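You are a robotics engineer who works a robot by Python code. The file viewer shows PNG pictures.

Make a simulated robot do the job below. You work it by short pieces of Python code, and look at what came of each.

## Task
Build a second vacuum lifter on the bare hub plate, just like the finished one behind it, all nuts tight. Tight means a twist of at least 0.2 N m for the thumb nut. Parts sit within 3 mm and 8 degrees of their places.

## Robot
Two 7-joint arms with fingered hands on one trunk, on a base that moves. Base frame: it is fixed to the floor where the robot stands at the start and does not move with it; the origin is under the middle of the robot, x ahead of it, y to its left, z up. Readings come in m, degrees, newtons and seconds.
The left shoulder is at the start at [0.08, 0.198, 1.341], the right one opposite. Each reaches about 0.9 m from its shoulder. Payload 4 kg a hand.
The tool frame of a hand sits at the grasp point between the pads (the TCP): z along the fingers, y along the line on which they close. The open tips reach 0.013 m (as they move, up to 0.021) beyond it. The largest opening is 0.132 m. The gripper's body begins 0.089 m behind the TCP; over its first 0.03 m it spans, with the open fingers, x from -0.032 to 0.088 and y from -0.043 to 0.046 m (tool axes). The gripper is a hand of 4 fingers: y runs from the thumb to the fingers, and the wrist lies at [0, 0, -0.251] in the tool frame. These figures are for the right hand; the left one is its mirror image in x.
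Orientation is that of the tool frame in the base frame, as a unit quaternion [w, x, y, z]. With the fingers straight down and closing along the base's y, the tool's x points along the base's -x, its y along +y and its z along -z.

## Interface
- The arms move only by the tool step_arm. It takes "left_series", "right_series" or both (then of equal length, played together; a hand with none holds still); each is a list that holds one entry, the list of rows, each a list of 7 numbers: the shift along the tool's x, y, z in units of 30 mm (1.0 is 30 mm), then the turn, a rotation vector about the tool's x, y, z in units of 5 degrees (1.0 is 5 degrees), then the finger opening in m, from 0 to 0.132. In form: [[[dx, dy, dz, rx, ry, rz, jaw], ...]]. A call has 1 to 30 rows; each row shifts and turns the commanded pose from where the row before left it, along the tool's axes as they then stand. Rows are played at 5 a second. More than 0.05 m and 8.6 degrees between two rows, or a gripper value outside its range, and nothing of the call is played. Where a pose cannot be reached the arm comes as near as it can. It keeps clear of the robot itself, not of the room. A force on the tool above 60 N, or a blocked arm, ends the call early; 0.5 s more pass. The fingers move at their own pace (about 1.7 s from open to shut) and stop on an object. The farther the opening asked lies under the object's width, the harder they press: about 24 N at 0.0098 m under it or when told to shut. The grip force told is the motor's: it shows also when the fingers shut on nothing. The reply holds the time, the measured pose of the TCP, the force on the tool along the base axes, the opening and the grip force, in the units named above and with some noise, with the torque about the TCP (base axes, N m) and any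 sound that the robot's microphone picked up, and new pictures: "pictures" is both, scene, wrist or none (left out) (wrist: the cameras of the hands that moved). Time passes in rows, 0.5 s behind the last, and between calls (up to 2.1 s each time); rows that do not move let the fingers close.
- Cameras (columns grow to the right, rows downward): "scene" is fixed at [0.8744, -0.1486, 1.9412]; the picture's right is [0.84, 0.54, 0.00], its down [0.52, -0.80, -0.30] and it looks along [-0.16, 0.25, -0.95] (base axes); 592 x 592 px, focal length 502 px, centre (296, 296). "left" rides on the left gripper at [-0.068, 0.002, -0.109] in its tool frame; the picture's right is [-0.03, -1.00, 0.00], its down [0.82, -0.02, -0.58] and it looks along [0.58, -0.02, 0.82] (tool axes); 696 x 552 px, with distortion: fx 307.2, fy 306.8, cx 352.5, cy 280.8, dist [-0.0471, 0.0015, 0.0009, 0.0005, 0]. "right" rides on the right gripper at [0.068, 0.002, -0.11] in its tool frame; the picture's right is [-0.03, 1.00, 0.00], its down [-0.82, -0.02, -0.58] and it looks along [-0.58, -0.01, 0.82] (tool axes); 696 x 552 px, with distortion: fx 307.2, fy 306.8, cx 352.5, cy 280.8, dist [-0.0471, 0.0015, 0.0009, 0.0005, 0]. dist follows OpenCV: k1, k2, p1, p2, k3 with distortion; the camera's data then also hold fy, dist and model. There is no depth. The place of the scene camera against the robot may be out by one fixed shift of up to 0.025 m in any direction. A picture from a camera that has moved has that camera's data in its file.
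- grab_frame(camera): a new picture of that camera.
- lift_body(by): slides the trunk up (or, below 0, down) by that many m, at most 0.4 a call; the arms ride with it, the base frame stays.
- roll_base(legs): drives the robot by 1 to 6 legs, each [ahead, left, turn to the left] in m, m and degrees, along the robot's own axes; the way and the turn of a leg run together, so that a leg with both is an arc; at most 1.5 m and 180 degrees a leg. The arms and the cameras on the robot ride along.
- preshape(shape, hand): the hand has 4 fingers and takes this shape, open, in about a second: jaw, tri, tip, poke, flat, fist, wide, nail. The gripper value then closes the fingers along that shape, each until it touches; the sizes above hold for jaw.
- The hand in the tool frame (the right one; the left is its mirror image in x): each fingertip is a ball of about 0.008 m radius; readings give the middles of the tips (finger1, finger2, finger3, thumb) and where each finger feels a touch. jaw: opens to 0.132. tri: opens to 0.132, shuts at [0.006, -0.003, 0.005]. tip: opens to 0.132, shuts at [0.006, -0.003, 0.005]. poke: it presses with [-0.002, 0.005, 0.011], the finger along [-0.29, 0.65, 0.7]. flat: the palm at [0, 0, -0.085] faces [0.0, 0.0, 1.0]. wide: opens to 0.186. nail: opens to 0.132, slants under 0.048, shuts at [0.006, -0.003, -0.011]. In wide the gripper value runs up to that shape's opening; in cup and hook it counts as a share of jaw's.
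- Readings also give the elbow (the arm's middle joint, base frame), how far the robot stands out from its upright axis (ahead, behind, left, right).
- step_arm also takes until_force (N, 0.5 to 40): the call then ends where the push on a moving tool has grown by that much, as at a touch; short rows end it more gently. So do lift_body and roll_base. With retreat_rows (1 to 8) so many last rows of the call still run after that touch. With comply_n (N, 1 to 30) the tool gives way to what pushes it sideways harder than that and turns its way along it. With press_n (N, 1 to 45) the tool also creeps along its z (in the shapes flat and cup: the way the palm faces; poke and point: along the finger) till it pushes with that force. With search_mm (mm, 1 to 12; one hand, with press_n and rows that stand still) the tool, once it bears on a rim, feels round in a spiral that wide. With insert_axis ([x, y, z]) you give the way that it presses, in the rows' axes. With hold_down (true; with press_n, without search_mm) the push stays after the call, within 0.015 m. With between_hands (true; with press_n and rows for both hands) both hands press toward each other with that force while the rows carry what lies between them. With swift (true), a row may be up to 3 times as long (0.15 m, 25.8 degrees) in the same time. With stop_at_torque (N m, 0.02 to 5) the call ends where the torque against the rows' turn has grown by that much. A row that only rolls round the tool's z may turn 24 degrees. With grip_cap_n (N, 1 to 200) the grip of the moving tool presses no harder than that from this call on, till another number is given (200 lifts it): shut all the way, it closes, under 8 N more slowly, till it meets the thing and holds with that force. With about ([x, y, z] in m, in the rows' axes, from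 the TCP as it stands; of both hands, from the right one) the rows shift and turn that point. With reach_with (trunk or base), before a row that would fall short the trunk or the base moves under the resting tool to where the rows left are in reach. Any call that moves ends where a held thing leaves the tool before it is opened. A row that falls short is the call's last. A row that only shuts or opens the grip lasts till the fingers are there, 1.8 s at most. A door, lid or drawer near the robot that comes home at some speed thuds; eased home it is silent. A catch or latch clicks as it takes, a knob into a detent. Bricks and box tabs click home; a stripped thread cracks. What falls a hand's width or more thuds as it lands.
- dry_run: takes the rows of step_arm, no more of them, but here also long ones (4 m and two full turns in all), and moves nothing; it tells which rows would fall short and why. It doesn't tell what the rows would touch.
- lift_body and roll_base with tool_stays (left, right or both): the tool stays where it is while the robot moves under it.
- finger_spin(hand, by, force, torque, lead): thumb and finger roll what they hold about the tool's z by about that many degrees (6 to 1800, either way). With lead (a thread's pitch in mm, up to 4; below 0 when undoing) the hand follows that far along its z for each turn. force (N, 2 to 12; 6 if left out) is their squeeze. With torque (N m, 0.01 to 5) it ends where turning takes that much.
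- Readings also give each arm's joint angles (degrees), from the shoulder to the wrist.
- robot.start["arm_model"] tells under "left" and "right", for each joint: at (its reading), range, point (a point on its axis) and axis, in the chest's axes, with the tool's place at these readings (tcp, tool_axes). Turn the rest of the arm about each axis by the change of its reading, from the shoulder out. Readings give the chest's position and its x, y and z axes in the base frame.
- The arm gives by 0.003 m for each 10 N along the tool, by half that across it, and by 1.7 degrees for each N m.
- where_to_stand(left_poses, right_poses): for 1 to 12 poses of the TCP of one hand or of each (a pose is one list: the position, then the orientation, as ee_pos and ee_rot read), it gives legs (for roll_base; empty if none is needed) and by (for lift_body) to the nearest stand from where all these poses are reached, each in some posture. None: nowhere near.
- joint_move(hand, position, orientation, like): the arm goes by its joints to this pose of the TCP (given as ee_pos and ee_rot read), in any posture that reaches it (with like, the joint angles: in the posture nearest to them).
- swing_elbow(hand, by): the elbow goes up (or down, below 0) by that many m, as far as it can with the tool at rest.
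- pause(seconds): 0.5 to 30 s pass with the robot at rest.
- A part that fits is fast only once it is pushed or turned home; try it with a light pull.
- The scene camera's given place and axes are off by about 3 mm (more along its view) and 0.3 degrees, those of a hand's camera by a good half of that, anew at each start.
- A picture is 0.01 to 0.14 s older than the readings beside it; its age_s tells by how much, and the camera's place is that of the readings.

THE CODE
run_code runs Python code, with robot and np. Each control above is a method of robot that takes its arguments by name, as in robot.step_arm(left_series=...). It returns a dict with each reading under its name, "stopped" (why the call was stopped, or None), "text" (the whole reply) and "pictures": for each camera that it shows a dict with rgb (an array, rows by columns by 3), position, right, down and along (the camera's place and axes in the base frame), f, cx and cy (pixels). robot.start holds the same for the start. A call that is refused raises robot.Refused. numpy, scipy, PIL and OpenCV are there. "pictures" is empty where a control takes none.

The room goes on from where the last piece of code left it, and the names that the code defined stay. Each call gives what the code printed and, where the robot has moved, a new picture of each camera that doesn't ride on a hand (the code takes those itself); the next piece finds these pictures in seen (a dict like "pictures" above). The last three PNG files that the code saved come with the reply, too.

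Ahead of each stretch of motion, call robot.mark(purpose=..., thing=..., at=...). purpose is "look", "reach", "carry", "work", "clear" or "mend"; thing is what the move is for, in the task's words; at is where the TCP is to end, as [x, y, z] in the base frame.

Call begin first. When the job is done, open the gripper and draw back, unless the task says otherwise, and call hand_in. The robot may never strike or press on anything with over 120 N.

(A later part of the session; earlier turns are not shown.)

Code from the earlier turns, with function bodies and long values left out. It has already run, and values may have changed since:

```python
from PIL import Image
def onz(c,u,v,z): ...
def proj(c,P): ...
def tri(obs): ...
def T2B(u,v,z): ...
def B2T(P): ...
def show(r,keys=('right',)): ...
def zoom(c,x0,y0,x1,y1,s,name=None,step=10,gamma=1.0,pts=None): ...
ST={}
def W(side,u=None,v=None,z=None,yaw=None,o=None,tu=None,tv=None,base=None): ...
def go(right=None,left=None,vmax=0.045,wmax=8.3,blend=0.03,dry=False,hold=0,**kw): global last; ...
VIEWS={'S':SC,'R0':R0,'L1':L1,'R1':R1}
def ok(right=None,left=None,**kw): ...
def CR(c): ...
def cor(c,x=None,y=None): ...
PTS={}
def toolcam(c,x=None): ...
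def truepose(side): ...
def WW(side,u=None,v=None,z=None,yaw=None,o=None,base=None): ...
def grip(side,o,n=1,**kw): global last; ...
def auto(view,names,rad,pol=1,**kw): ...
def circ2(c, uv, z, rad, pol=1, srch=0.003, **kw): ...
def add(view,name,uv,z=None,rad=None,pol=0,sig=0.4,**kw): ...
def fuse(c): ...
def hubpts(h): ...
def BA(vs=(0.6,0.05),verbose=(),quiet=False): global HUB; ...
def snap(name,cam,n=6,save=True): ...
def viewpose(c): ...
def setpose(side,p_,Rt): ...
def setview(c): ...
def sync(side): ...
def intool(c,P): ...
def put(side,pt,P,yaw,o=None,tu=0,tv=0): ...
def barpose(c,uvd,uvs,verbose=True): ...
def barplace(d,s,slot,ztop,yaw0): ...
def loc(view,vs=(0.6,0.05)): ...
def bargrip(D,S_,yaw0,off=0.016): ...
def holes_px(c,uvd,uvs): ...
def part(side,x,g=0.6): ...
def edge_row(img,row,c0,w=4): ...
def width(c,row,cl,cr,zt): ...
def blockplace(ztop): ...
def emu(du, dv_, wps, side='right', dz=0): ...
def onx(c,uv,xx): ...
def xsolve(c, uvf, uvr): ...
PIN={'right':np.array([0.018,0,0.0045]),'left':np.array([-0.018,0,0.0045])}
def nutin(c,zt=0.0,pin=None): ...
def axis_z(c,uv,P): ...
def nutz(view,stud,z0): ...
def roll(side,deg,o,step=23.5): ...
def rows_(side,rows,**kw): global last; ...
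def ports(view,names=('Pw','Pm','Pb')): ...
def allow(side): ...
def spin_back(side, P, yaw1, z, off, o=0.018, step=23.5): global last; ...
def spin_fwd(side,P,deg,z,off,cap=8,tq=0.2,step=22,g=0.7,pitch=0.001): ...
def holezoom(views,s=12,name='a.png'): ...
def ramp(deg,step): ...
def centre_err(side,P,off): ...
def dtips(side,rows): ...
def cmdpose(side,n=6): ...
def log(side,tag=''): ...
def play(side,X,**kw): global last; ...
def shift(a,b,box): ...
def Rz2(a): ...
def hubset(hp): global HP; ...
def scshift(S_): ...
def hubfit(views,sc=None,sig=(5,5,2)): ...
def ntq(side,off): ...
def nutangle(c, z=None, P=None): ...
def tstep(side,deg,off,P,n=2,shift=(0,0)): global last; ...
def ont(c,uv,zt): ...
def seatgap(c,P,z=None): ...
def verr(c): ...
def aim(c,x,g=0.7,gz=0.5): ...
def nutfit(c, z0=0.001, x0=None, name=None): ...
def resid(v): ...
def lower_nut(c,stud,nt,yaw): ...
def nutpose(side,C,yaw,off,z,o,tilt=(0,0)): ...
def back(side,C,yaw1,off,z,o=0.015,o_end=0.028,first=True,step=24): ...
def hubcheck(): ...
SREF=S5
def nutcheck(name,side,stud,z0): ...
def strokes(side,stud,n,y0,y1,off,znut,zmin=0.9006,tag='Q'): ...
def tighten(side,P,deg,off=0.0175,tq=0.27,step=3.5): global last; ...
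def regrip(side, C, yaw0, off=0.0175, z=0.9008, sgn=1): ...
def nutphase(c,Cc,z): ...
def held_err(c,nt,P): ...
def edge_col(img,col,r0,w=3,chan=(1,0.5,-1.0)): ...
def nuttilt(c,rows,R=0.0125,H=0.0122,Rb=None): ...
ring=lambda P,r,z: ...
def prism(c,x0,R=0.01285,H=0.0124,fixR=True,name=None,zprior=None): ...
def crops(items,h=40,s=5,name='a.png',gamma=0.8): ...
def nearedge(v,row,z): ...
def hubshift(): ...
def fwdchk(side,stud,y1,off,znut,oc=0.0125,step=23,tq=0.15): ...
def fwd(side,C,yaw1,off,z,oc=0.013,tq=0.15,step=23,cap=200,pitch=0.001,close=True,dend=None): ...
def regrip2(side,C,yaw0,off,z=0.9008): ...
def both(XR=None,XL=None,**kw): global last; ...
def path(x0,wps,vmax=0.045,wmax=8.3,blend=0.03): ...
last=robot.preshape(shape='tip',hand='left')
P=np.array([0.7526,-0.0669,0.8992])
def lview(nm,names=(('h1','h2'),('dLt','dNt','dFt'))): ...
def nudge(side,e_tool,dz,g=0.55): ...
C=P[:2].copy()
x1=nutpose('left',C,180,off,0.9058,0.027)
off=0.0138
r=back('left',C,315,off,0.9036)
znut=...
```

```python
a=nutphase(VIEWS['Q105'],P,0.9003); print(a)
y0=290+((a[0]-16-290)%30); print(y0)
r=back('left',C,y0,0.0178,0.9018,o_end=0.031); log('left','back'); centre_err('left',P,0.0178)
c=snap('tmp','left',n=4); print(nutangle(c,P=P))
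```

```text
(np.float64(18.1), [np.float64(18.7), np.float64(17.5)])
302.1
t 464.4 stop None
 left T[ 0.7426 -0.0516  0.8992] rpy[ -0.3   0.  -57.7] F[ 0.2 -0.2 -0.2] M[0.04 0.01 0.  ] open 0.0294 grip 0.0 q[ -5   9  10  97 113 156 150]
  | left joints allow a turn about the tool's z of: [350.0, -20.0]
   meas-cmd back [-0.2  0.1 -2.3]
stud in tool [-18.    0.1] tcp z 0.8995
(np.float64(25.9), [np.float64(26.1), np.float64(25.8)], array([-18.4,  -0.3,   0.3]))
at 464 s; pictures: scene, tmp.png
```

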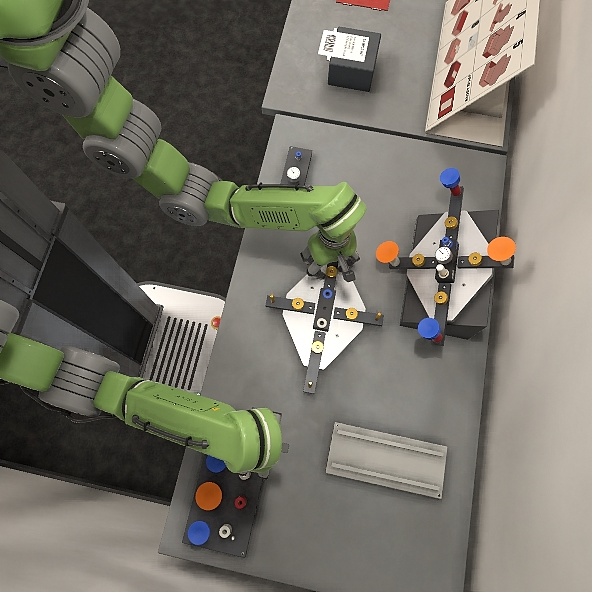

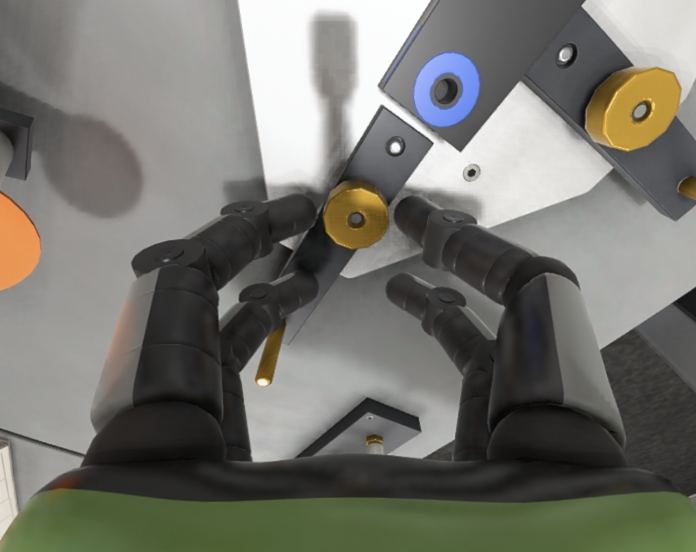

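```python
x=W('left',z=ST['left'][2]+0.001,o=0.0)
play('left',[x]*5); m0=ntq('left',0.018)
m=tighten('left',P,170,off=0.018,tq=round(0.25-min(m0,0),2),step=6); hubshift(); Image.fromarray(VIEWS['tmp']['rgb']).save('b.png')
```

```text
t 466.0 stop None
 left T[ 0.7447 -0.052   0.9007] rpy[ -0.1   0.1 -57.7] F[-0.4 -0.3  0.1] M[0.04 0.01 0.05] open 0.0132 grip 17.9 q[ -5   8  11  96 112 157 150]
  | left joints allow a turn about the tool's z of: [350.0, -20.0]
   torque about the nut 0.059 grip 17.9 [[-0.0177, 0.0172, 0.0057], [0.0178, 0.0048, 0.0034], [0.0172, -0.0057, 0.0037], [-0.0188, -0.0187, 0.0049]] [[-0.019, 0.0119, 0.0049], None, None, [-0.0173, -0.0136, 0.0044]]
t 472.1 stop None
 left T[ 0.7663 -0.0795  0.8993] rpy[  0.2   0.3 134.2] F[-2.6  0.7 -0.7] M[-0.11 -0.02  0.08] open 0.0118 grip 22.5 q[ -8   2  33  76 124 143  -4]
  | left joints allow a turn about the tool's z of: [180.0, -180.0]
   torque about the nut 0.055 grip 22.5 [[-0.0177, 0.0172, 0.0057], [0.0178, 0.0048, 0.0034], [0.0172, -0.0057, 0.0037], [-0.0189, -0.017, 0.0053]] [[-0.0186, 0.0129, 0.0051], None, None, [-0.0176, -0.0118, 0.0047]]
   nut (np.float64(1.3), [np.float64(1.2), np.float64(1.5)], array([-19. ,   0.9,  -0. ])) phase 17.1
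   pins shift px [9.0, 0.09, 9.0, 0.43]
at 472 s; pictures: scene, b.png
```

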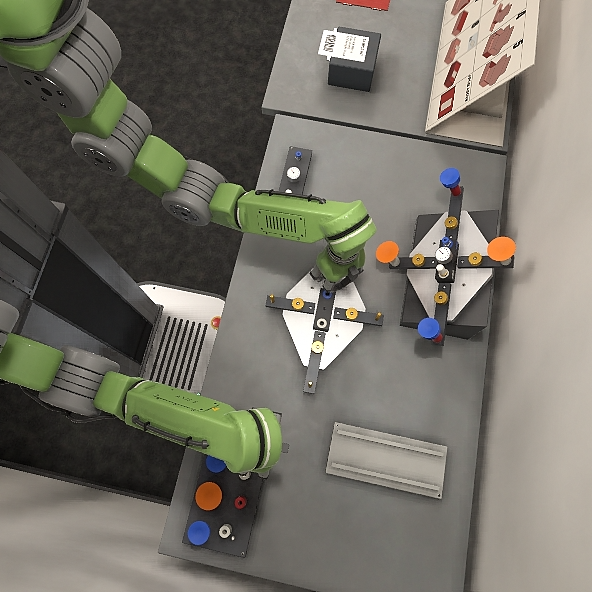

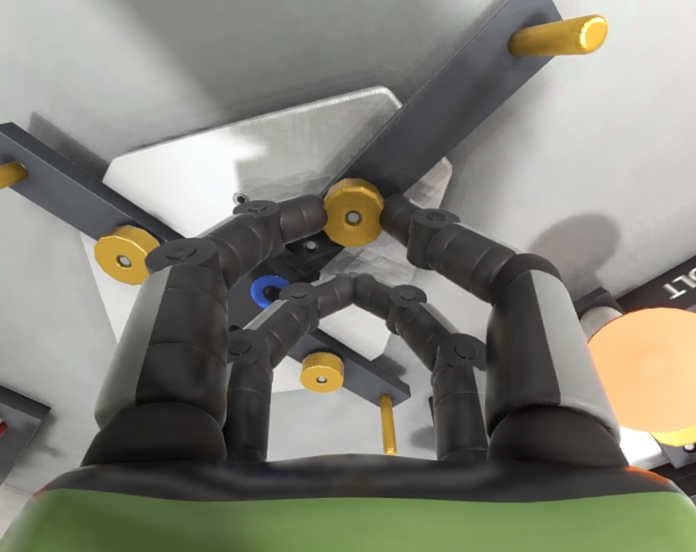

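```python
def regrip3(side,C,yaw0,off,z=0.9018):
    y=ST[side][3]; d=yaw0-y; sgn=np.sign(off)
    X=[nutpose(side,C,y+1,sgn*0.0155,z,0.017),nutpose(side,C,y+9,sgn*0.011,z,0.024)]
    f=ramp(d-9,24)
    for i,a in enumerate(f):
        k=max(0,(i+1-(len(f)-3))/3); X.append(nutpose(side,C,y+9+(d-9)*a,sgn*(0.010+(abs(off)-0.010)*k),z,0.027+0.004*min(1,2*k)))
    play(side,X,swift=True); log(side); centre_err(side,np.r_[C,0.9],off)
    print('   nut',nutangle(snap('tmp',side,n=3,save=False),P=np.r_[C,0.8992]))
regrip3('left',C,285,0.018,0.9025)
play('left',[W('left',o=0.0)]*6); m0=ntq('left',0.018)
```

```text
t 474.5 stop None
 left T[ 0.7487 -0.0502  0.902 ] rpy[ -0.3  -0.  -74.8] F[-0.2 -0.3 -0.6] M[-0.01  0.04  0.  ] open 0.0308 grip 0.0 q[ -5   9  12  95 113 156 132]
  | left joints allow a turn about the tool's z of: [330.0, -40.0]
   meas-cmd  [ 1.1 -0.8 -0.4]
stud in tool [-17.   -0.8] tcp z 0.9021
   nut (np.float64(1.9), [np.float64(2.0), np.float64(1.7)], array([-17.7,  -0.6,   2.9]))
t 476.4 stop None
 left T[ 0.748  -0.0487  0.9028] rpy[ -0.2   0.1 -75.1] F[-0.8 -0.2  1.1] M[ 0.01 -0.   -0.1 ] open 0.0136 grip 24.5 q[ -5   9  12  95 113 156 132]
  | left joints allow a turn about the tool's z of: [330.0, -40.0]
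   torque about the nut -0.085 grip 24.5 [[-0.0185, 0.0159, 0.0037], [0.0184, 0.0035, 0.0037], [0.0177, -0.0047, 0.0032], [-0.0186, -0.0172, 0.0055]] [[-0.0173, 0.0122, 0.0039], None, None, [-0.0176, -0.0136, 0.0054]]
at 476 s; pictures: scene
```

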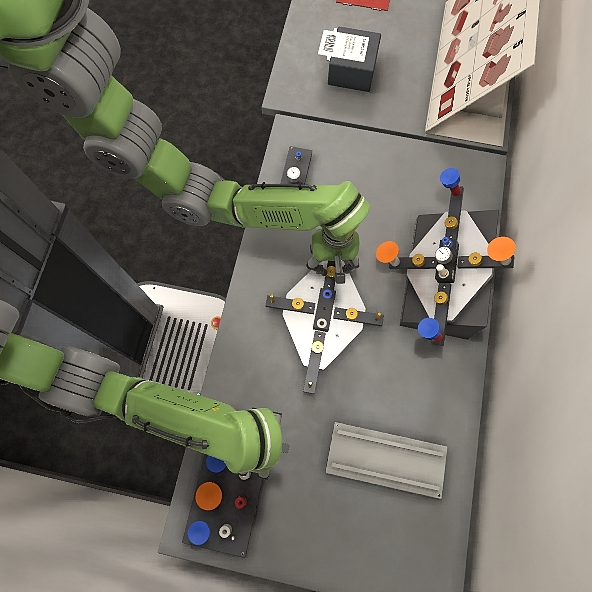

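```python
def tighten(side,P,deg,off=0.0175,tq=0.27,step=3.5,dz=0.0):
    global last
    sg=1 if side=='right' else -1; n=int(round(deg/step))
    last=robot.step_arm(**{side+'_series':[[[0,0,(dz/4/0.03 if i<4 else 0),0,0,step/5,0.0] for i in range(n)]]},about=[sg*off,0,0],stop_at_torque=tq); show(last,(side,))
    ST[side][3]-=deg/2; ST[side][6]=0.0; setpose(side,*cmdpose(side,4)); m=ntq(side,off); a=nutangle(snap('tmp',side,n=3,save=False),P=P); print('   nut',a,'phase %.1f'%((a[0]-ST[side][3])%30)); return m
m=tighten('left',P,150,off=0.018,tq=0.35,step=5,dz=0.0012); hubshift(); Image.fromarray(VIEWS['tmp']['rgb']).save('b.png')
```

```text
t 485.4 stop stopped in row 29 (left hand): the torque grew by the amount asked; the commanded pose is now the measured one
 left T[ 0.7691 -0.0776  0.9018] rpy[ -0.2  -0.3 147.2] F[-0.1 -0.4  0.6] M[-0.    0.02  0.2 ] open 0.0137 grip 23.7 q[ -8   4  30  78 122 145   8]
  | left joints allow a turn about the tool's z of: [190.0, -170.0] | stopped in row 29 (left hand): the torque grew by the amount asked; the commanded pose is now the measured one
   torque about the nut 0.193 grip 23.7 [[-0.0178, 0.0152, 0.0049], [0.0184, 0.0035, 0.0037], [0.0177, -0.0047, 0.0032], [-0.0192, -0.0165, 0.0044]] [[-0.0189, 0.0124, 0.0057], None, None, [-0.0177, -0.013, 0.0043]]
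   nut (np.float64(29.2), [np.float64(28.8), np.float64(29.7)], array([-18.9,  -0.1,   2.1])) phase 2.5
   pins shift px [5.3, 0.09, 9.0, 0.4]
at 485 s; pictures: scene, b.png
```

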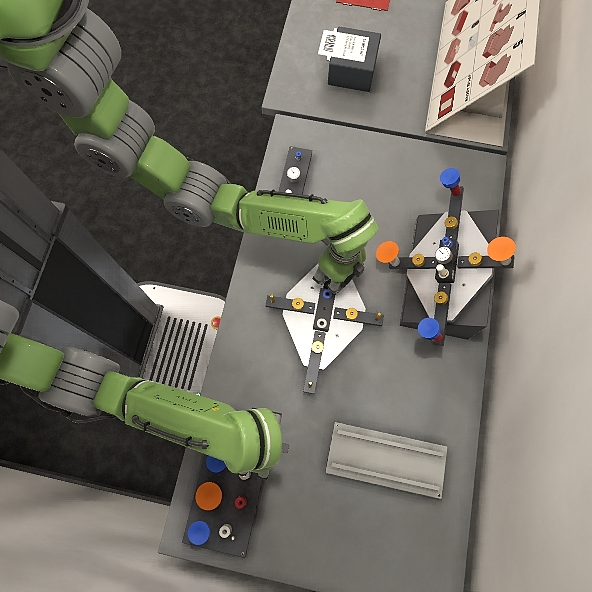

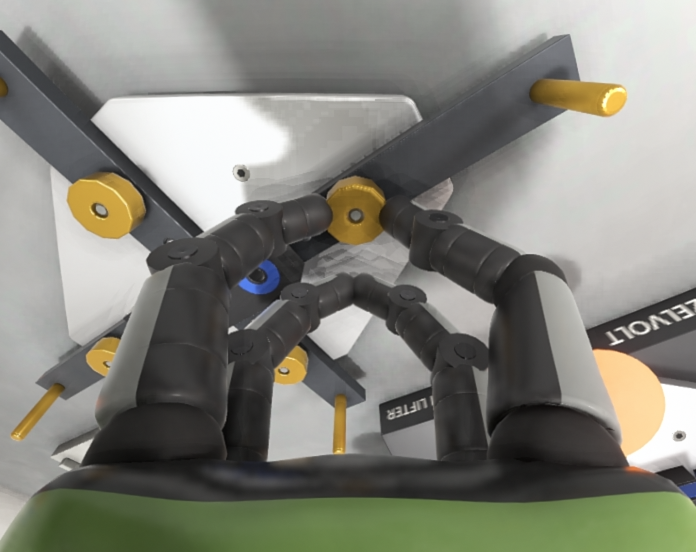

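```python
regrip3('left',C,195,0.018,0.9016)
play('left',[W('left',o=0.0)]*6); m0=ntq('left',0.018)
m=tighten('left',P,62,off=0.018,tq=round(0.29-m0,2),step=3.5); hubshift(); Image.fromarray(VIEWS['tmp']['rgb']).save('b.png')
```

```text
t 486.9 stop None
 left T[ 0.7707 -0.0615  0.9026] rpy[  -0.2   -0.2 -164.8] F[-0.2  0.1  0. ] M[-0.01  0.    0.01] open 0.0327 grip 0.0 q[ -6   8  23  82 120 148  51]
  | left joints allow a turn about the tool's z of: [240.0, -120.0]
   meas-cmd  [0.3 0.5 0.4]
stud in tool [-18.4   0.4] tcp z 0.9020
   nut (np.float64(0.5), [np.float64(0.8), np.float64(0.1)], array([-19.2,  -0.2,   2.9]))
t 489.0 stop None
 left T[ 0.7712 -0.0628  0.902 ] rpy[  -0.2   -0.3 -165.1] F[ 0.9  1.  -0.2] M[ 0.02 -0.03  0.01] open 0.0143 grip 23.7 q[ -6   8  22  82 120 148  51]
  | left joints allow a turn about the tool's z of: [240.0, -120.0]
   torque about the nut 0.024 grip 23.7 [[-0.0177, 0.0164, 0.0038], [0.018, 0.0041, 0.0037], [0.0176, -0.0046, 0.0041], [-0.0182, -0.0168, 0.0043]] [[-0.019, 0.0123, 0.0045], None, None, [-0.0173, -0.013, 0.0037]]
t 490.4 stop stopped in row 4 (left hand): the torque grew by the amount asked; the commanded pose is now the measured one
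 left T[ 0.7718 -0.066   0.9022] rpy[  -0.    -0.1 -175.1] F[0.1 2.2 0.1] M[0.01 0.03 0.28] open 0.0143 grip 23.7 q[ -7   7  24  81 120 147  42]
  | left joints allow a turn about the tool's z of: [230.0, -130.0] | stopped in row 4 (left hand): the torque grew by the amount asked; the commanded pose is now the measured one
   torque about the nut 0.319 grip 23.7 [[-0.0184, 0.0174, 0.0035], [0.018, 0.0041, 0.0037], [0.0176, -0.0046, 0.0041], [-0.0199, -0.0169, 0.0039]] [[-0.0202, 0.0115, 0.0039], None, None, [-0.0195, -0.0134, 0.0042]]
   nut (np.float64(28.6), [np.float64(28.9), np.float64(28.3)], array([-20.1,  -0. ,   2.3])) phase 24.4
   pins shift px [6.8, 0.09, 9.0, 0.38]
at 490 s; pictures: scene, b.png
```

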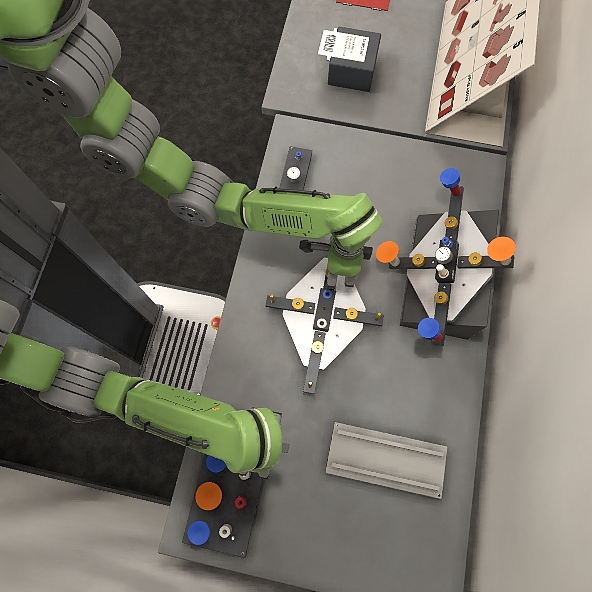

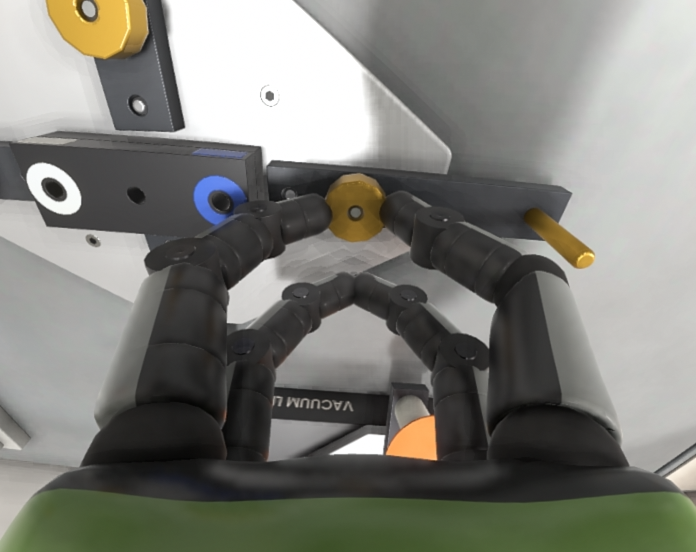

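```python
S2=snap('S2','scene',n=8,save=False)
ims=[]
for v in VIEWS:
    c=cor(VIEWS[v]); out=[]
    for P_ in ([0.62,0.11,0.89],[0.62,0.17,0.89],[0.62,0.22,0.89]):
        d=(T2B(*P_)-c['position'])@c['along']; uv=proj(c,T2B(*P_))[0]
        if d>0.03 and 0<uv[0]<696 and 0<uv[1]<470: out.append((uv.round(0).tolist(),round(d,2)))
    if out and min(o[1] for o in out)<0.33: print(v,out)
zoom(S2,265,140,325,220,10,'a.png')
zoom(VIEWS['L10'],0,40,130,320,4,'b.png',gamma=0.8)
```

```text
L1 [([151.0, 312.0], np.float64(0.28)), ([89.0, 310.0], np.float64(0.28)), ([40.0, 308.0], np.float64(0.28))]
L2 [([100.0, 261.0], np.float64(0.18)), ([51.0, 161.0], np.float64(0.15))]
L3 [([101.0, 263.0], np.float64(0.18)), ([52.0, 163.0], np.float64(0.15)), ([1.0, 47.0], np.float64(0.12))]
R15 [([474.0, 397.0], np.float64(0.25)), ([455.0, 435.0], np.float64(0.28)), ([443.0, 460.0], np.float64(0.31))]
R16 [([511.0, 412.0], np.float64(0.24)), ([487.0, 448.0], np.float64(0.27))]
R17 [([521.0, 449.0], np.float64(0.22))]
R25 [([475.0, 455.0], np.float64(0.32))]
L4 [([101.0, 259.0], np.float64(0.18)), ([53.0, 159.0], np.float64(0.15)), ([2.0, 41.0], np.float64(0.12))]
R55 [([333.0, 463.0], np.float64(0.3))]
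L10 [([101.0, 261.0], np.float64(0.18)), ([52.0, 161.0], np.float64(0.15)), ([1.0, 44.0], np.float64(0.12))]
Q102 [([266.0, 447.0], np.float64(0.26)), ([219.0, 463.0], np.float64(0.28))]
Q103 [([266.0, 448.0], np.float64(0.25)), ([219.0, 464.0], np.float64(0.27))]
Q104 [([265.0, 452.0], np.float64(0.25)), ([218.0, 469.0], np.float64(0.27))]
Q105 [([267.0, 453.0], np.float64(0.25)), ([219.0, 469.0], np.float64(0.27))]
at 490 s; pictures: a.png, b.png
```

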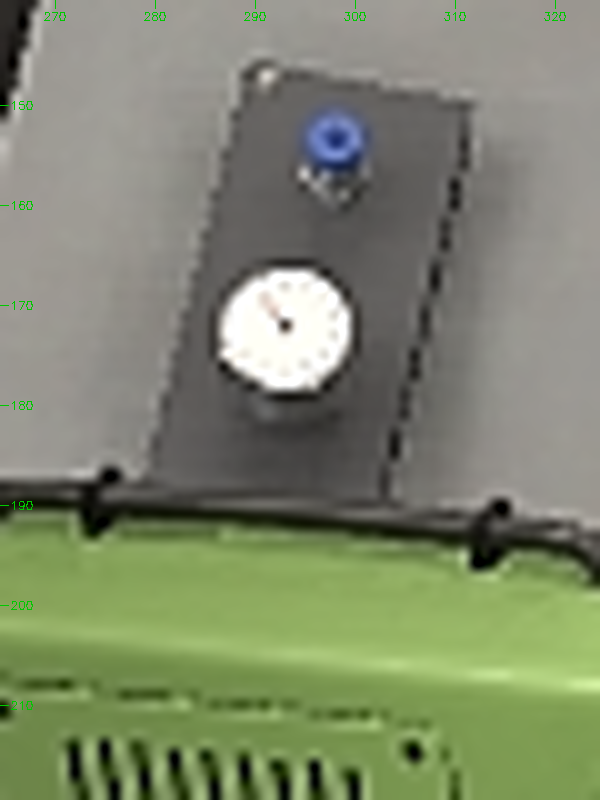

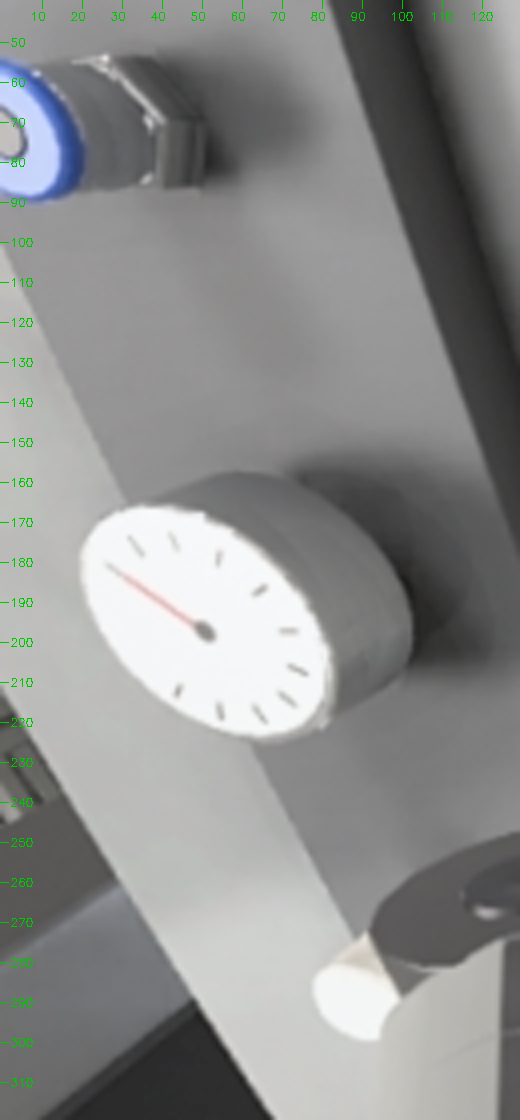

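```python
zoom(SREF,265,140,325,220,10,'a.png')
s=cor(S2); l=cor(VIEWS['L10'])
for n,a,b in (('G',(293,172),(51,197)),('B',(298,153.2),(1.5,72)),('S',(288.3,192.8),(88.5,289))):
    Pp,res=tri([(s,a),(l,b)]); print(n,B2T(Pp).round(4),res)
zoom(VIEWS['Q105'],230,385,340,470,8,'b.png',gamma=0.8)
zoom(S2,425,225,465,290,12,'c.png')
```

```text
G [0.62   0.155  0.9006] [array([0.1, 0.1]), array([-0.6, -0.2])]
B [0.6201 0.2097 0.8957] [array([0. , 0.1]), array([-0.5, -0.2])]
S [0.6197 0.0992 0.9048] [array([-0.5, -0.7]), array([3.9, 0.7])]
at 490 s; pictures: a.png, b.png, c.png
```

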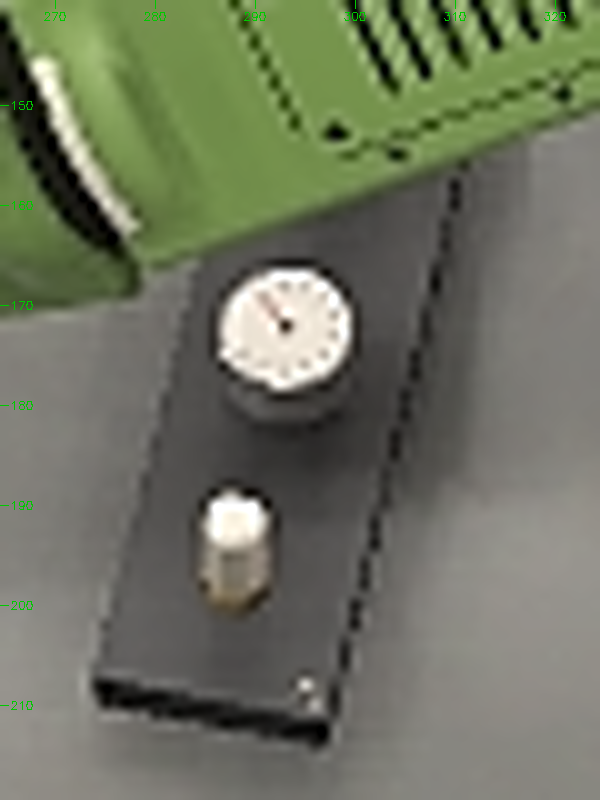

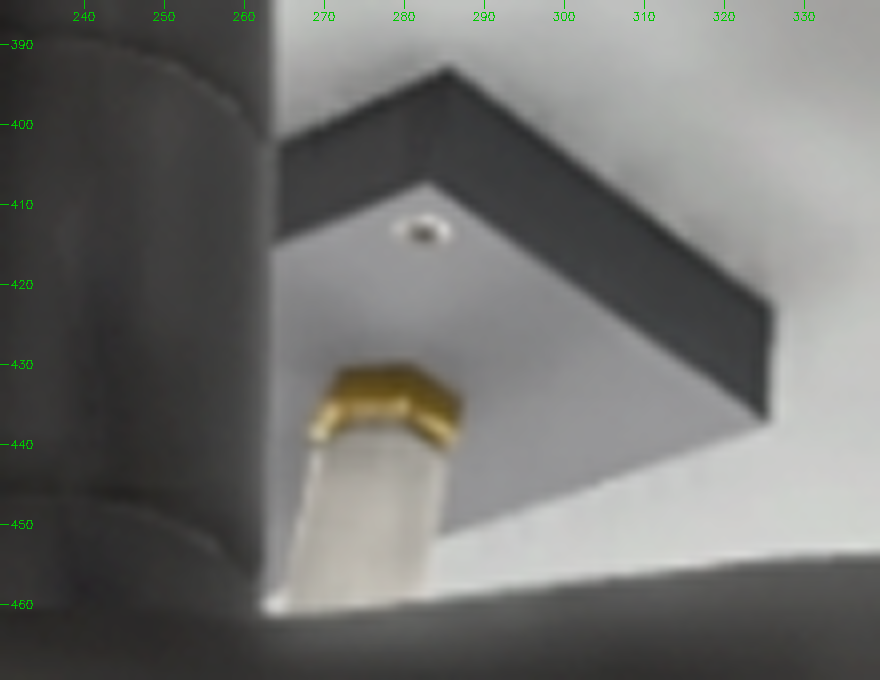

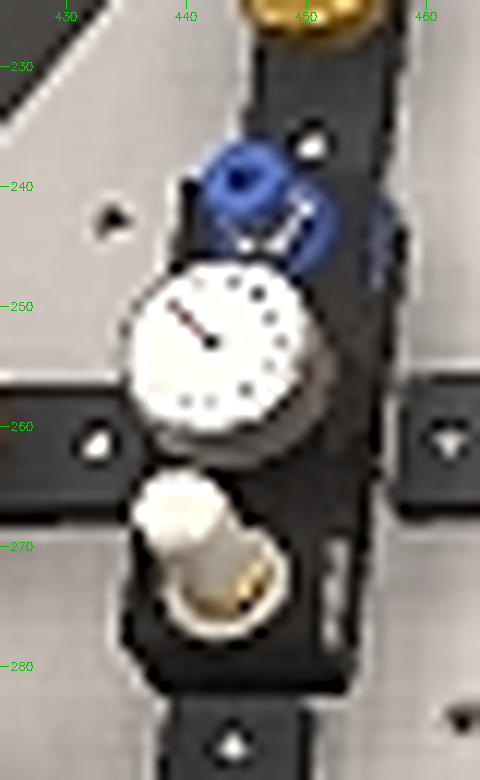

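```python
PTS['G']=np.array([0.620,0.155,0.9006]); PTS['Bf']=np.array([0.6201,0.2097,0.8957]); PTS['Si']=np.array([0.620,0.100,0.905])
hov=put('left',PIN['left'],PTS['G']+[0,0,0.022],150,0.044)
robot.mark(purpose='reach',thing='gauge',at=T2B(*put('left',PIN['left'],PTS['G']+[0,0,-0.006],150)[:3]).tolist())
x0=W('left',o=0.028); x1=WW('left',z=0.912,base=x0)
XL=[x0,x0,x1]+path(x1,[WW('left',z=0.962,base=x1,o=0.032),WW('left',z=0.962,base=hov),hov],blend=0.035,vmax=0.04)
both(None,XL,dry=True)
r=both(None,XL); log('left'); c=snap('L20','left'); hubshift()
```

```text
13 ['every row is in reach']
t 494.3 stop None
 left T[0.6388 0.1463 0.9267] rpy[  0.1   0.  150.1] F[-0.4 -0.5  0. ] M[0.03 0.03 0.03] open 0.0443 grip 0.1 q[ 28 -27  60  80 120 148 -29]
  | left joints allow a turn about the tool's z of: [90.0, -210.0]
   meas-cmd  [ 1.8  0.4 -0.5]
   pins shift px [0.24, 0.09, 9.0, 0.65]
at 494 s; pictures: scene, L20.png
```

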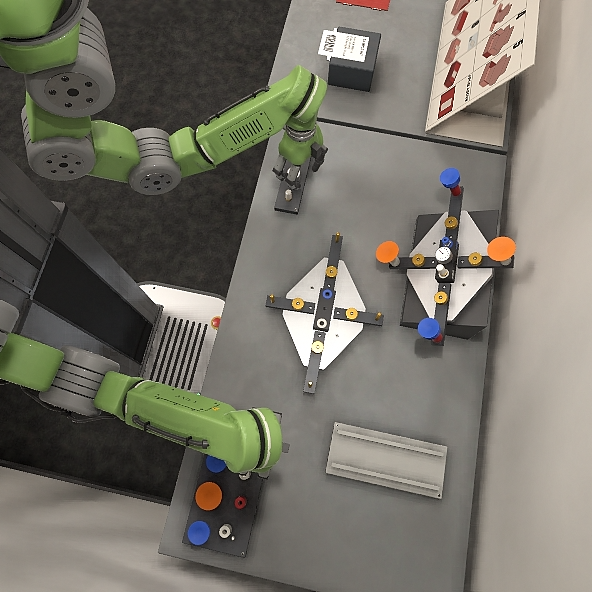

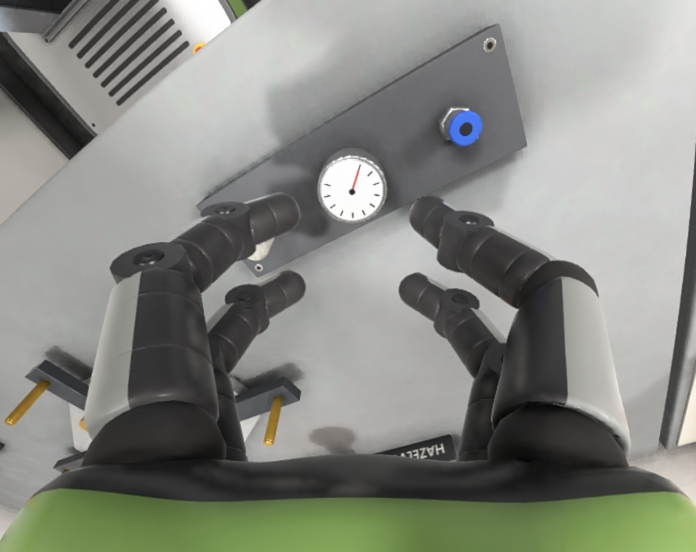

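```python
c=VIEWS['L20']; cc=cor(c)
o=circ2(cc,(352,191),0.9006,0.0012,1,srch=0.002); print(o)
o10=circ2(cor(VIEWS['L10']),(51,197),0.9006,0.0012,1,srch=0.002); print(o10)
Pp,res=tri([(cc,o[0]),(cor(VIEWS['L10']),o10[0])]); print('G',B2T(Pp).round(4),res)
ob=circ2(cc,(465,128),0.8957,0.003,1,srch=0.002,chan=(0,0,1)); print(ob)
Pp,res=tri([(cc,ob[0]),(cor(VIEWS['L10']),(1.5,72))]); print('B',B2T(Pp).round(4),res)
for rad in (0.0135,0.015): print(circ2(cc,o[0],0.9006,rad,-1,srch=0.001,arc=(240,420)))
zoom(c,305,135,400,235,8,'a.png',gamma=0.9)
zoom(c,430,95,500,160,10,'b.png',gamma=0.8)
# model gauge in the closest views
out=[]
Pm=T2B(0.965,-0.008,0.995)
for v in VIEWS:
    c_=cor(VIEWS[v]); d=(Pm-c_['position'])@c_['along']; uv=proj(c_,Pm)[0]
    if d>0.03 and 10<uv[0]<686 and 10<uv[1]<460: out.append((round(float(np.linalg.norm(Pm-c_['position'])),2),v,uv.round(0).tolist(),round(float(c_['position'][2]),2)))
print(sorted(out,key=lambda a:-a[3])[:12])
```

```text
(array([351.61254137, 191.45809985]), array([0.61920655, 0.15516366]), np.float64(0.0013006975652875485), np.float64(0.01933585953367469), np.float64(1.0))
(array([ 50.76185123, 197.39053474]), array([0.61997272, 0.1546771 ]), np.float64(0.001258345730075719), np.float64(0.02860262460609045), np.float64(1.0))
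G [0.6194 0.1548 0.9001] [array([-0.5,  0.4]), array([-0.3, -0.6])]
(array([465.51419418, 128.87054951]), array([0.61950668, 0.21043496]), np.float64(0.0026725043263433838), np.float64(0.003033678661844329), np.float64(1.0))
B [0.6197 0.2101 0.8952] [array([-1. ,  0.7]), array([-0.8, -1.1])]
(array([351.47322958, 191.2609879 ]), array([0.61909466, 0.15515205]), np.float64(0.014272380446173795), np.float64(0.053926522905044065), np.float64(1.0))
(array([351.47885227, 191.28058845]), array([0.61910398, 0.15514989]), np.float64(0.014265978306606161), np.float64(0.051242851098850205), np.float64(1.0))
[(1.05, 'S', [444.0, 248.0], 1.93), (1.05, 'S2', [444.0, 248.0], 1.93)]
at 494 s; pictures: a.png, b.png
```

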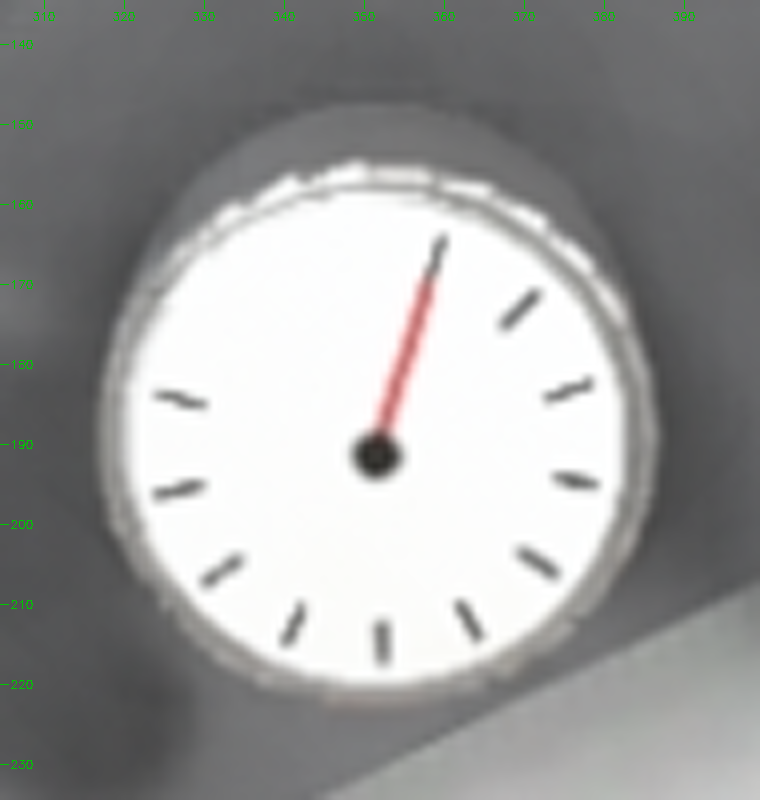

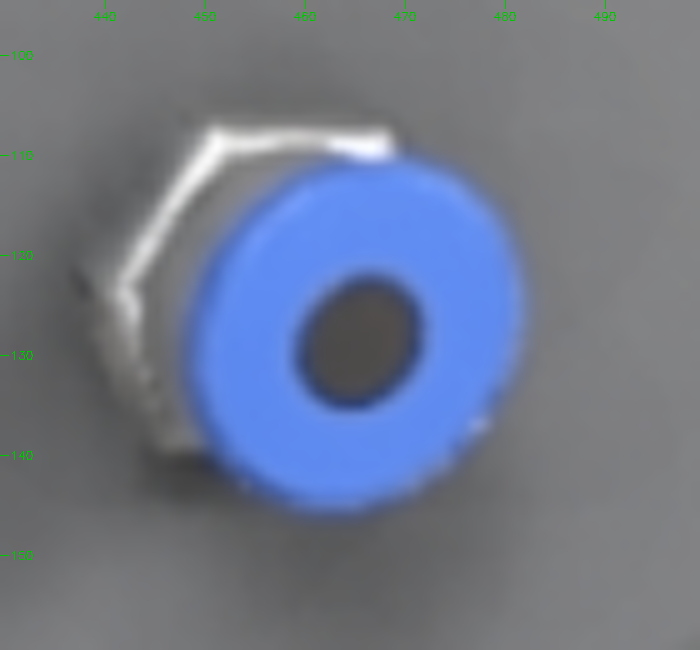

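```python
G=np.array([0.6192,0.1552,0.9003]); PTS['G']=G; PTS['Bf']=np.array([0.6196,0.2103,0.8954])
d=B2T(onz(cc,360,164,0.9003))-B2T(onz(cc,351.6,191.4,0.9003)); print('needle',np.degrees(np.arctan2(d[1],d[0])))
print((intool(c,G)*1000).round(1))
xg=put('left',np.array([-0.018,0,-0.0015]),G,150,0.041); xg=aim(c,xg,0.7,0.7)
r=play('left',path(ST['left'],[xg],vmax=0.009)); log('left')
c=snap('L21','left'); cc=cor(c)
o=circ2(cc,proj(cc,T2B(*G))[0],0.9003,0.0012,1,srch=0.003); print(o[:2],'in tool',(intool(c,np.r_[o[1],0.9003])*1000).round(1))
```

```text
needle 134.77393487004042
[-20.2   1.4  26.3]
   view-cmd [ 1.8  0.4 -0.5]
t 496.3 stop None
 left T[0.6336 0.1453 0.8994] rpy[  0.1   0.  150.1] F[ 0.4 -0.7  0.3] M[-0.04  0.01  0.04] open 0.0402 grip 0.1 q[ 29 -26  53  82 124 142 -25]
  | left joints allow a turn about the tool's z of: [160.0, -210.0]
   meas-cmd  [-0.7  0.2 -0.6]
(array([354.85692362, 226.18234426]), array([0.61899341, 0.15405684])) in tool [-16.    0.   -1.8]
at 496 s; pictures: scene, L21.png
```

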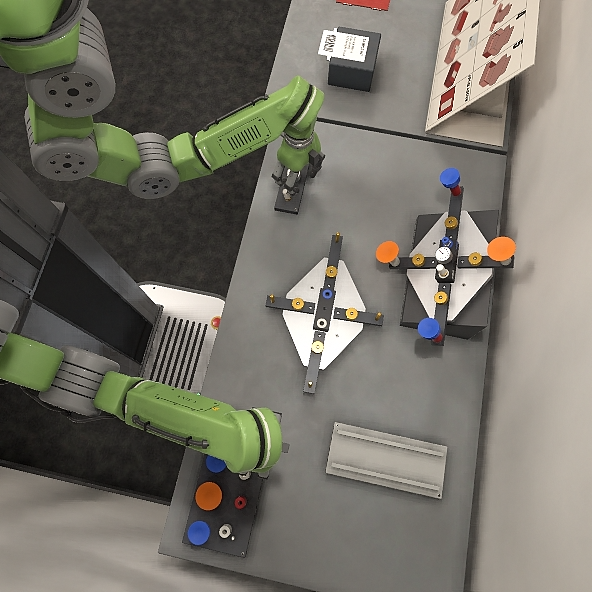

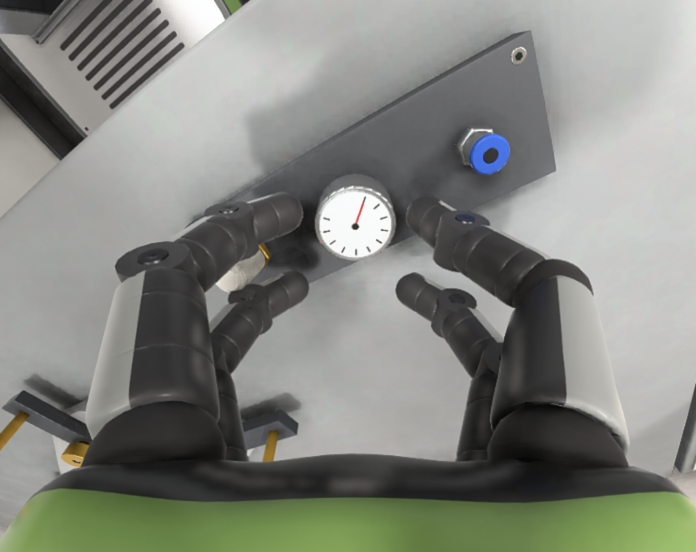

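```python
e=np.array([0.0022,0,0]); x=nudge('left',e,0,0.6); x[6]=0.036
r=play('left',[x,W('left',o=0.018,base=x),W('left',o=0.018,base=x)]); print(r['left_fingertips'],r.get('left_touch'))
c=snap('L22','left'); cc=cor(c)
o=circ2(cc,proj(cc,T2B(*G))[0],0.9003,0.0012,1,srch=0.003); print(o[:2],'in tool',(intool(c,np.r_[o[1],0.9003])*1000).round(1))
zoom(c,305,165,405,275,7,'a.png',gamma=0.9)
```

```text
t 497.8 stop None
 left T[0.6344 0.1452 0.8977] rpy[  0.1   0.  150.1] F[-0.   0.2 -0.6] M[ 0.   -0.02  0.01] open 0.0242 grip 18.5 q[ 29 -26  54  82 124 142 -24]
  | left joints allow a turn about the tool's z of: [160.0, -210.0]
[[-0.0173, 0.0212, 0.0051], [0.0177, 0.0054, -0.001], [0.0181, -0.0047, -0.0008], [-0.0184, -0.0206, 0.0049]] [[-0.019, 0.0159, 0.0056], None, None, [-0.0177, -0.0144, 0.0053]]
(array([353.42192028, 222.3675401 ]), array([0.6186649, 0.1541136])) in tool [-17.9   0.6  -2.5]
at 498 s; pictures: scene, L22.png, a.png
```

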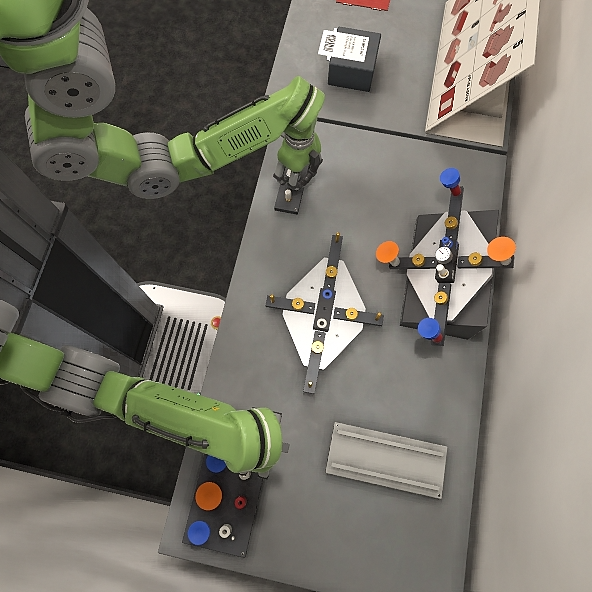

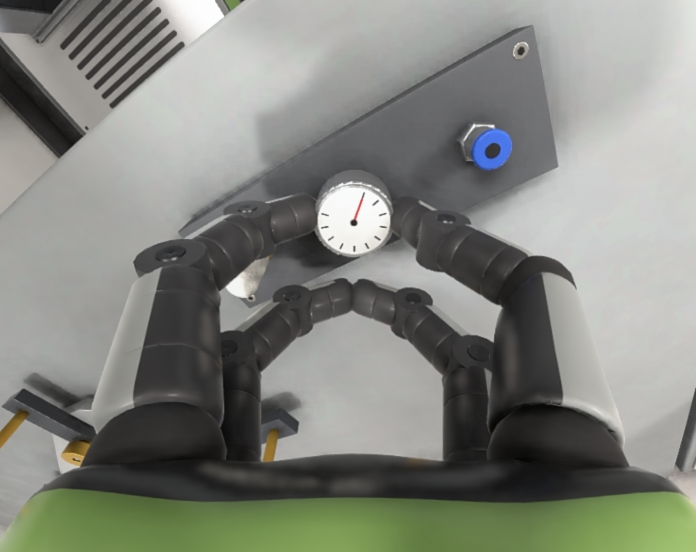

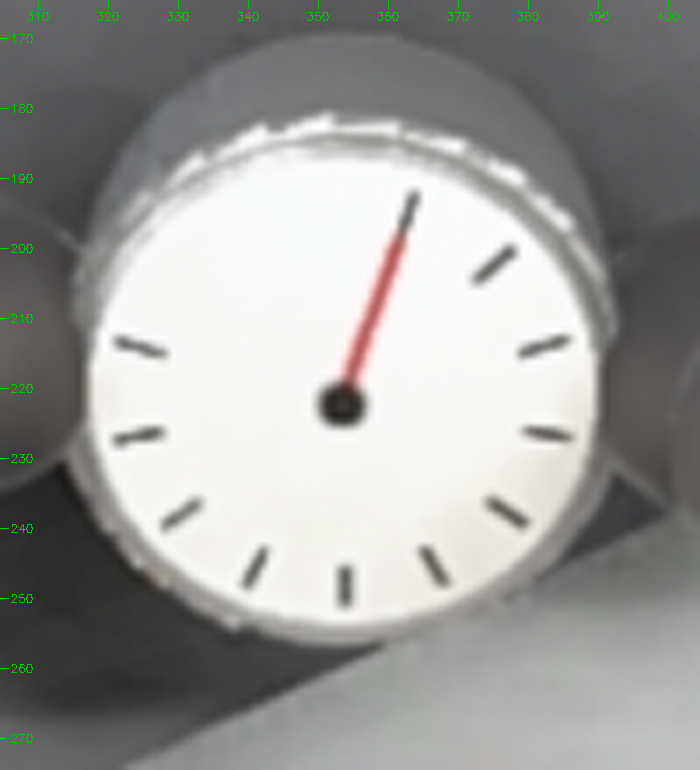

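```python
NT=np.array([-0.0179,0.0006,-0.0025]); Pm=np.array([0.7539,-0.1517,0.8997]); YAW=151
robot.mark(purpose='carry',thing='gauge to the middle port',at=T2B(*put('left',NT,Pm+[0,0,0.024],YAW)[:3]).tolist())
x0=ST['left'].copy()
r=play('left',[W('left',z=x0[2]+dz) for dz in (0.002,0.005,0.009,0.014,0.020,0.028)]); print(r.get('left_touch'))
c=snap('L23','left',n=3); tc=toolcam(c); zoom(c,305,135,405,275,6,'a.png',gamma=0.9)
```

```text
t 499.5 stop None
 left T[0.6336 0.1445 0.9264] rpy[  0.1   0.  150.1] F[-0.3  0.3 -1.2] M[ 0.03 -0.01  0.02] open 0.0217 grip 9.3 q[ 29 -28  60  81 119 149 -29]
  | left joints allow a turn about the tool's z of: [150.0, -210.0]
[[-0.0189, 0.0175, 0.0054], None, None, [-0.018, -0.0145, 0.0048]]
at 499 s; pictures: scene, L23.png, a.png
```

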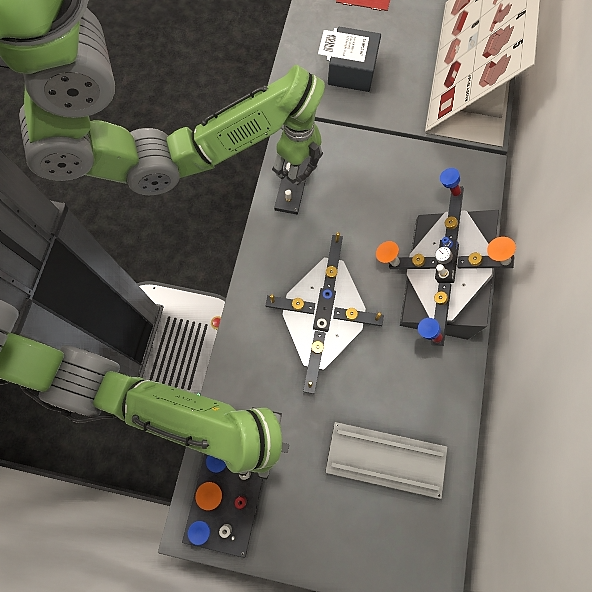

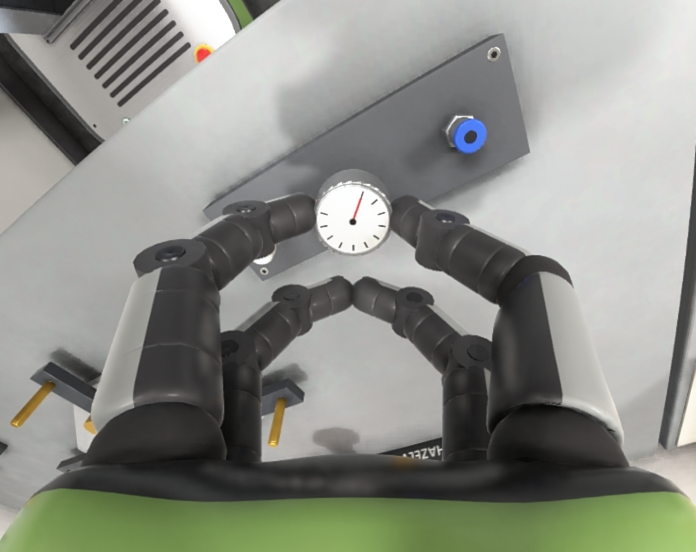

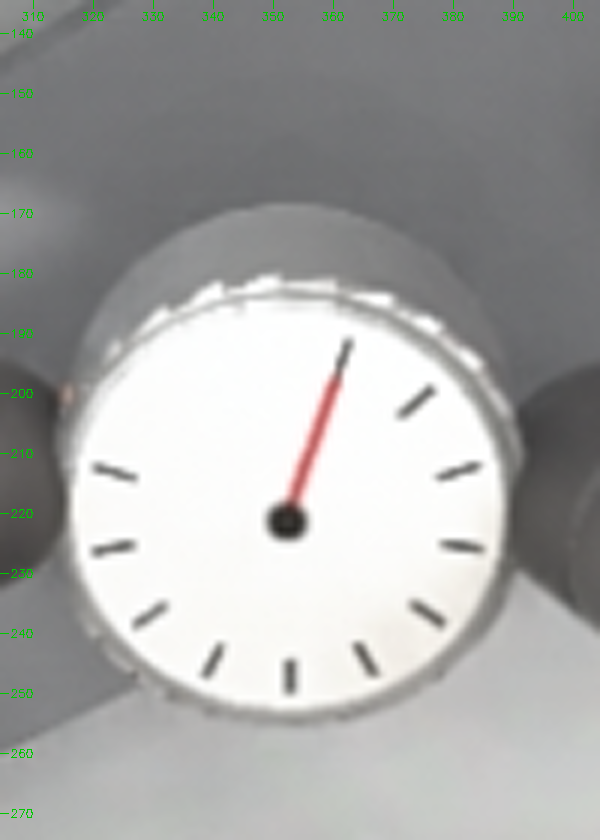

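```python
dirc=np.array([np.cos(np.radians(YAW)),np.sin(np.radians(YAW)),0])
xh=put('left',NT,Pm-0.015*dirc+[0,0,0.0243+0.017],YAW); print(xh)
wp=[WW('left',z=0.975,u=0.65,v=0.10),WW('left',z=0.975,u=xh[0]-0.01,v=xh[1]+0.03,yaw=YAW),xh]
if ok(left=wp,vmax=0.035):
    r=go(left=wp,vmax=0.035,blend=0.035); log('left')
    c=lview('L24',(('h2',),('dNt','dLt'))); Image.fromarray(c['rgb']).save('a.png')
```

```text
[  0.78296587  -0.16712546   0.9385     151.           0.           0.           0.018     ]
13 ['every row is in reach']
t 503.4 stop None
 left T[ 0.7833 -0.1676  0.9383] rpy[  0.2  -0.1 151. ] F[ 1.   0.4 -0.6] M[ 0.    0.01 -0.04] open 0.0217 grip 8.8 q[-19  12  29  73 117 152  16]
  | left joints allow a turn about the tool's z of: [210.0, -160.0]
  err mm left [ 0.3 -0.5 -0.2] rows 13
   meas-cmd  [ 0.2 -0.3 -0.6]
L24 h2 [411.1  16.8] [ 0.7168 -0.1049] d 3.4 rms 0.03 good 1.00
L24 dNt [323.3  89.5] [ 0.7237 -0.1527] d 3.0 rms 0.05 good 1.00
L24 dLt [462.2  88.1] [ 0.7523 -0.0951] d 3.9 rms 0.03 good 1.00
L24 dv [ 0.31  0.63 -0.26  0.01 -0.02  0.06] {'h2': [0.1, -0.2], 'dNt': [0.0, -0.0], 'dLt': [-0.4, 0.6]}
at 503 s; pictures: scene, a.png
```

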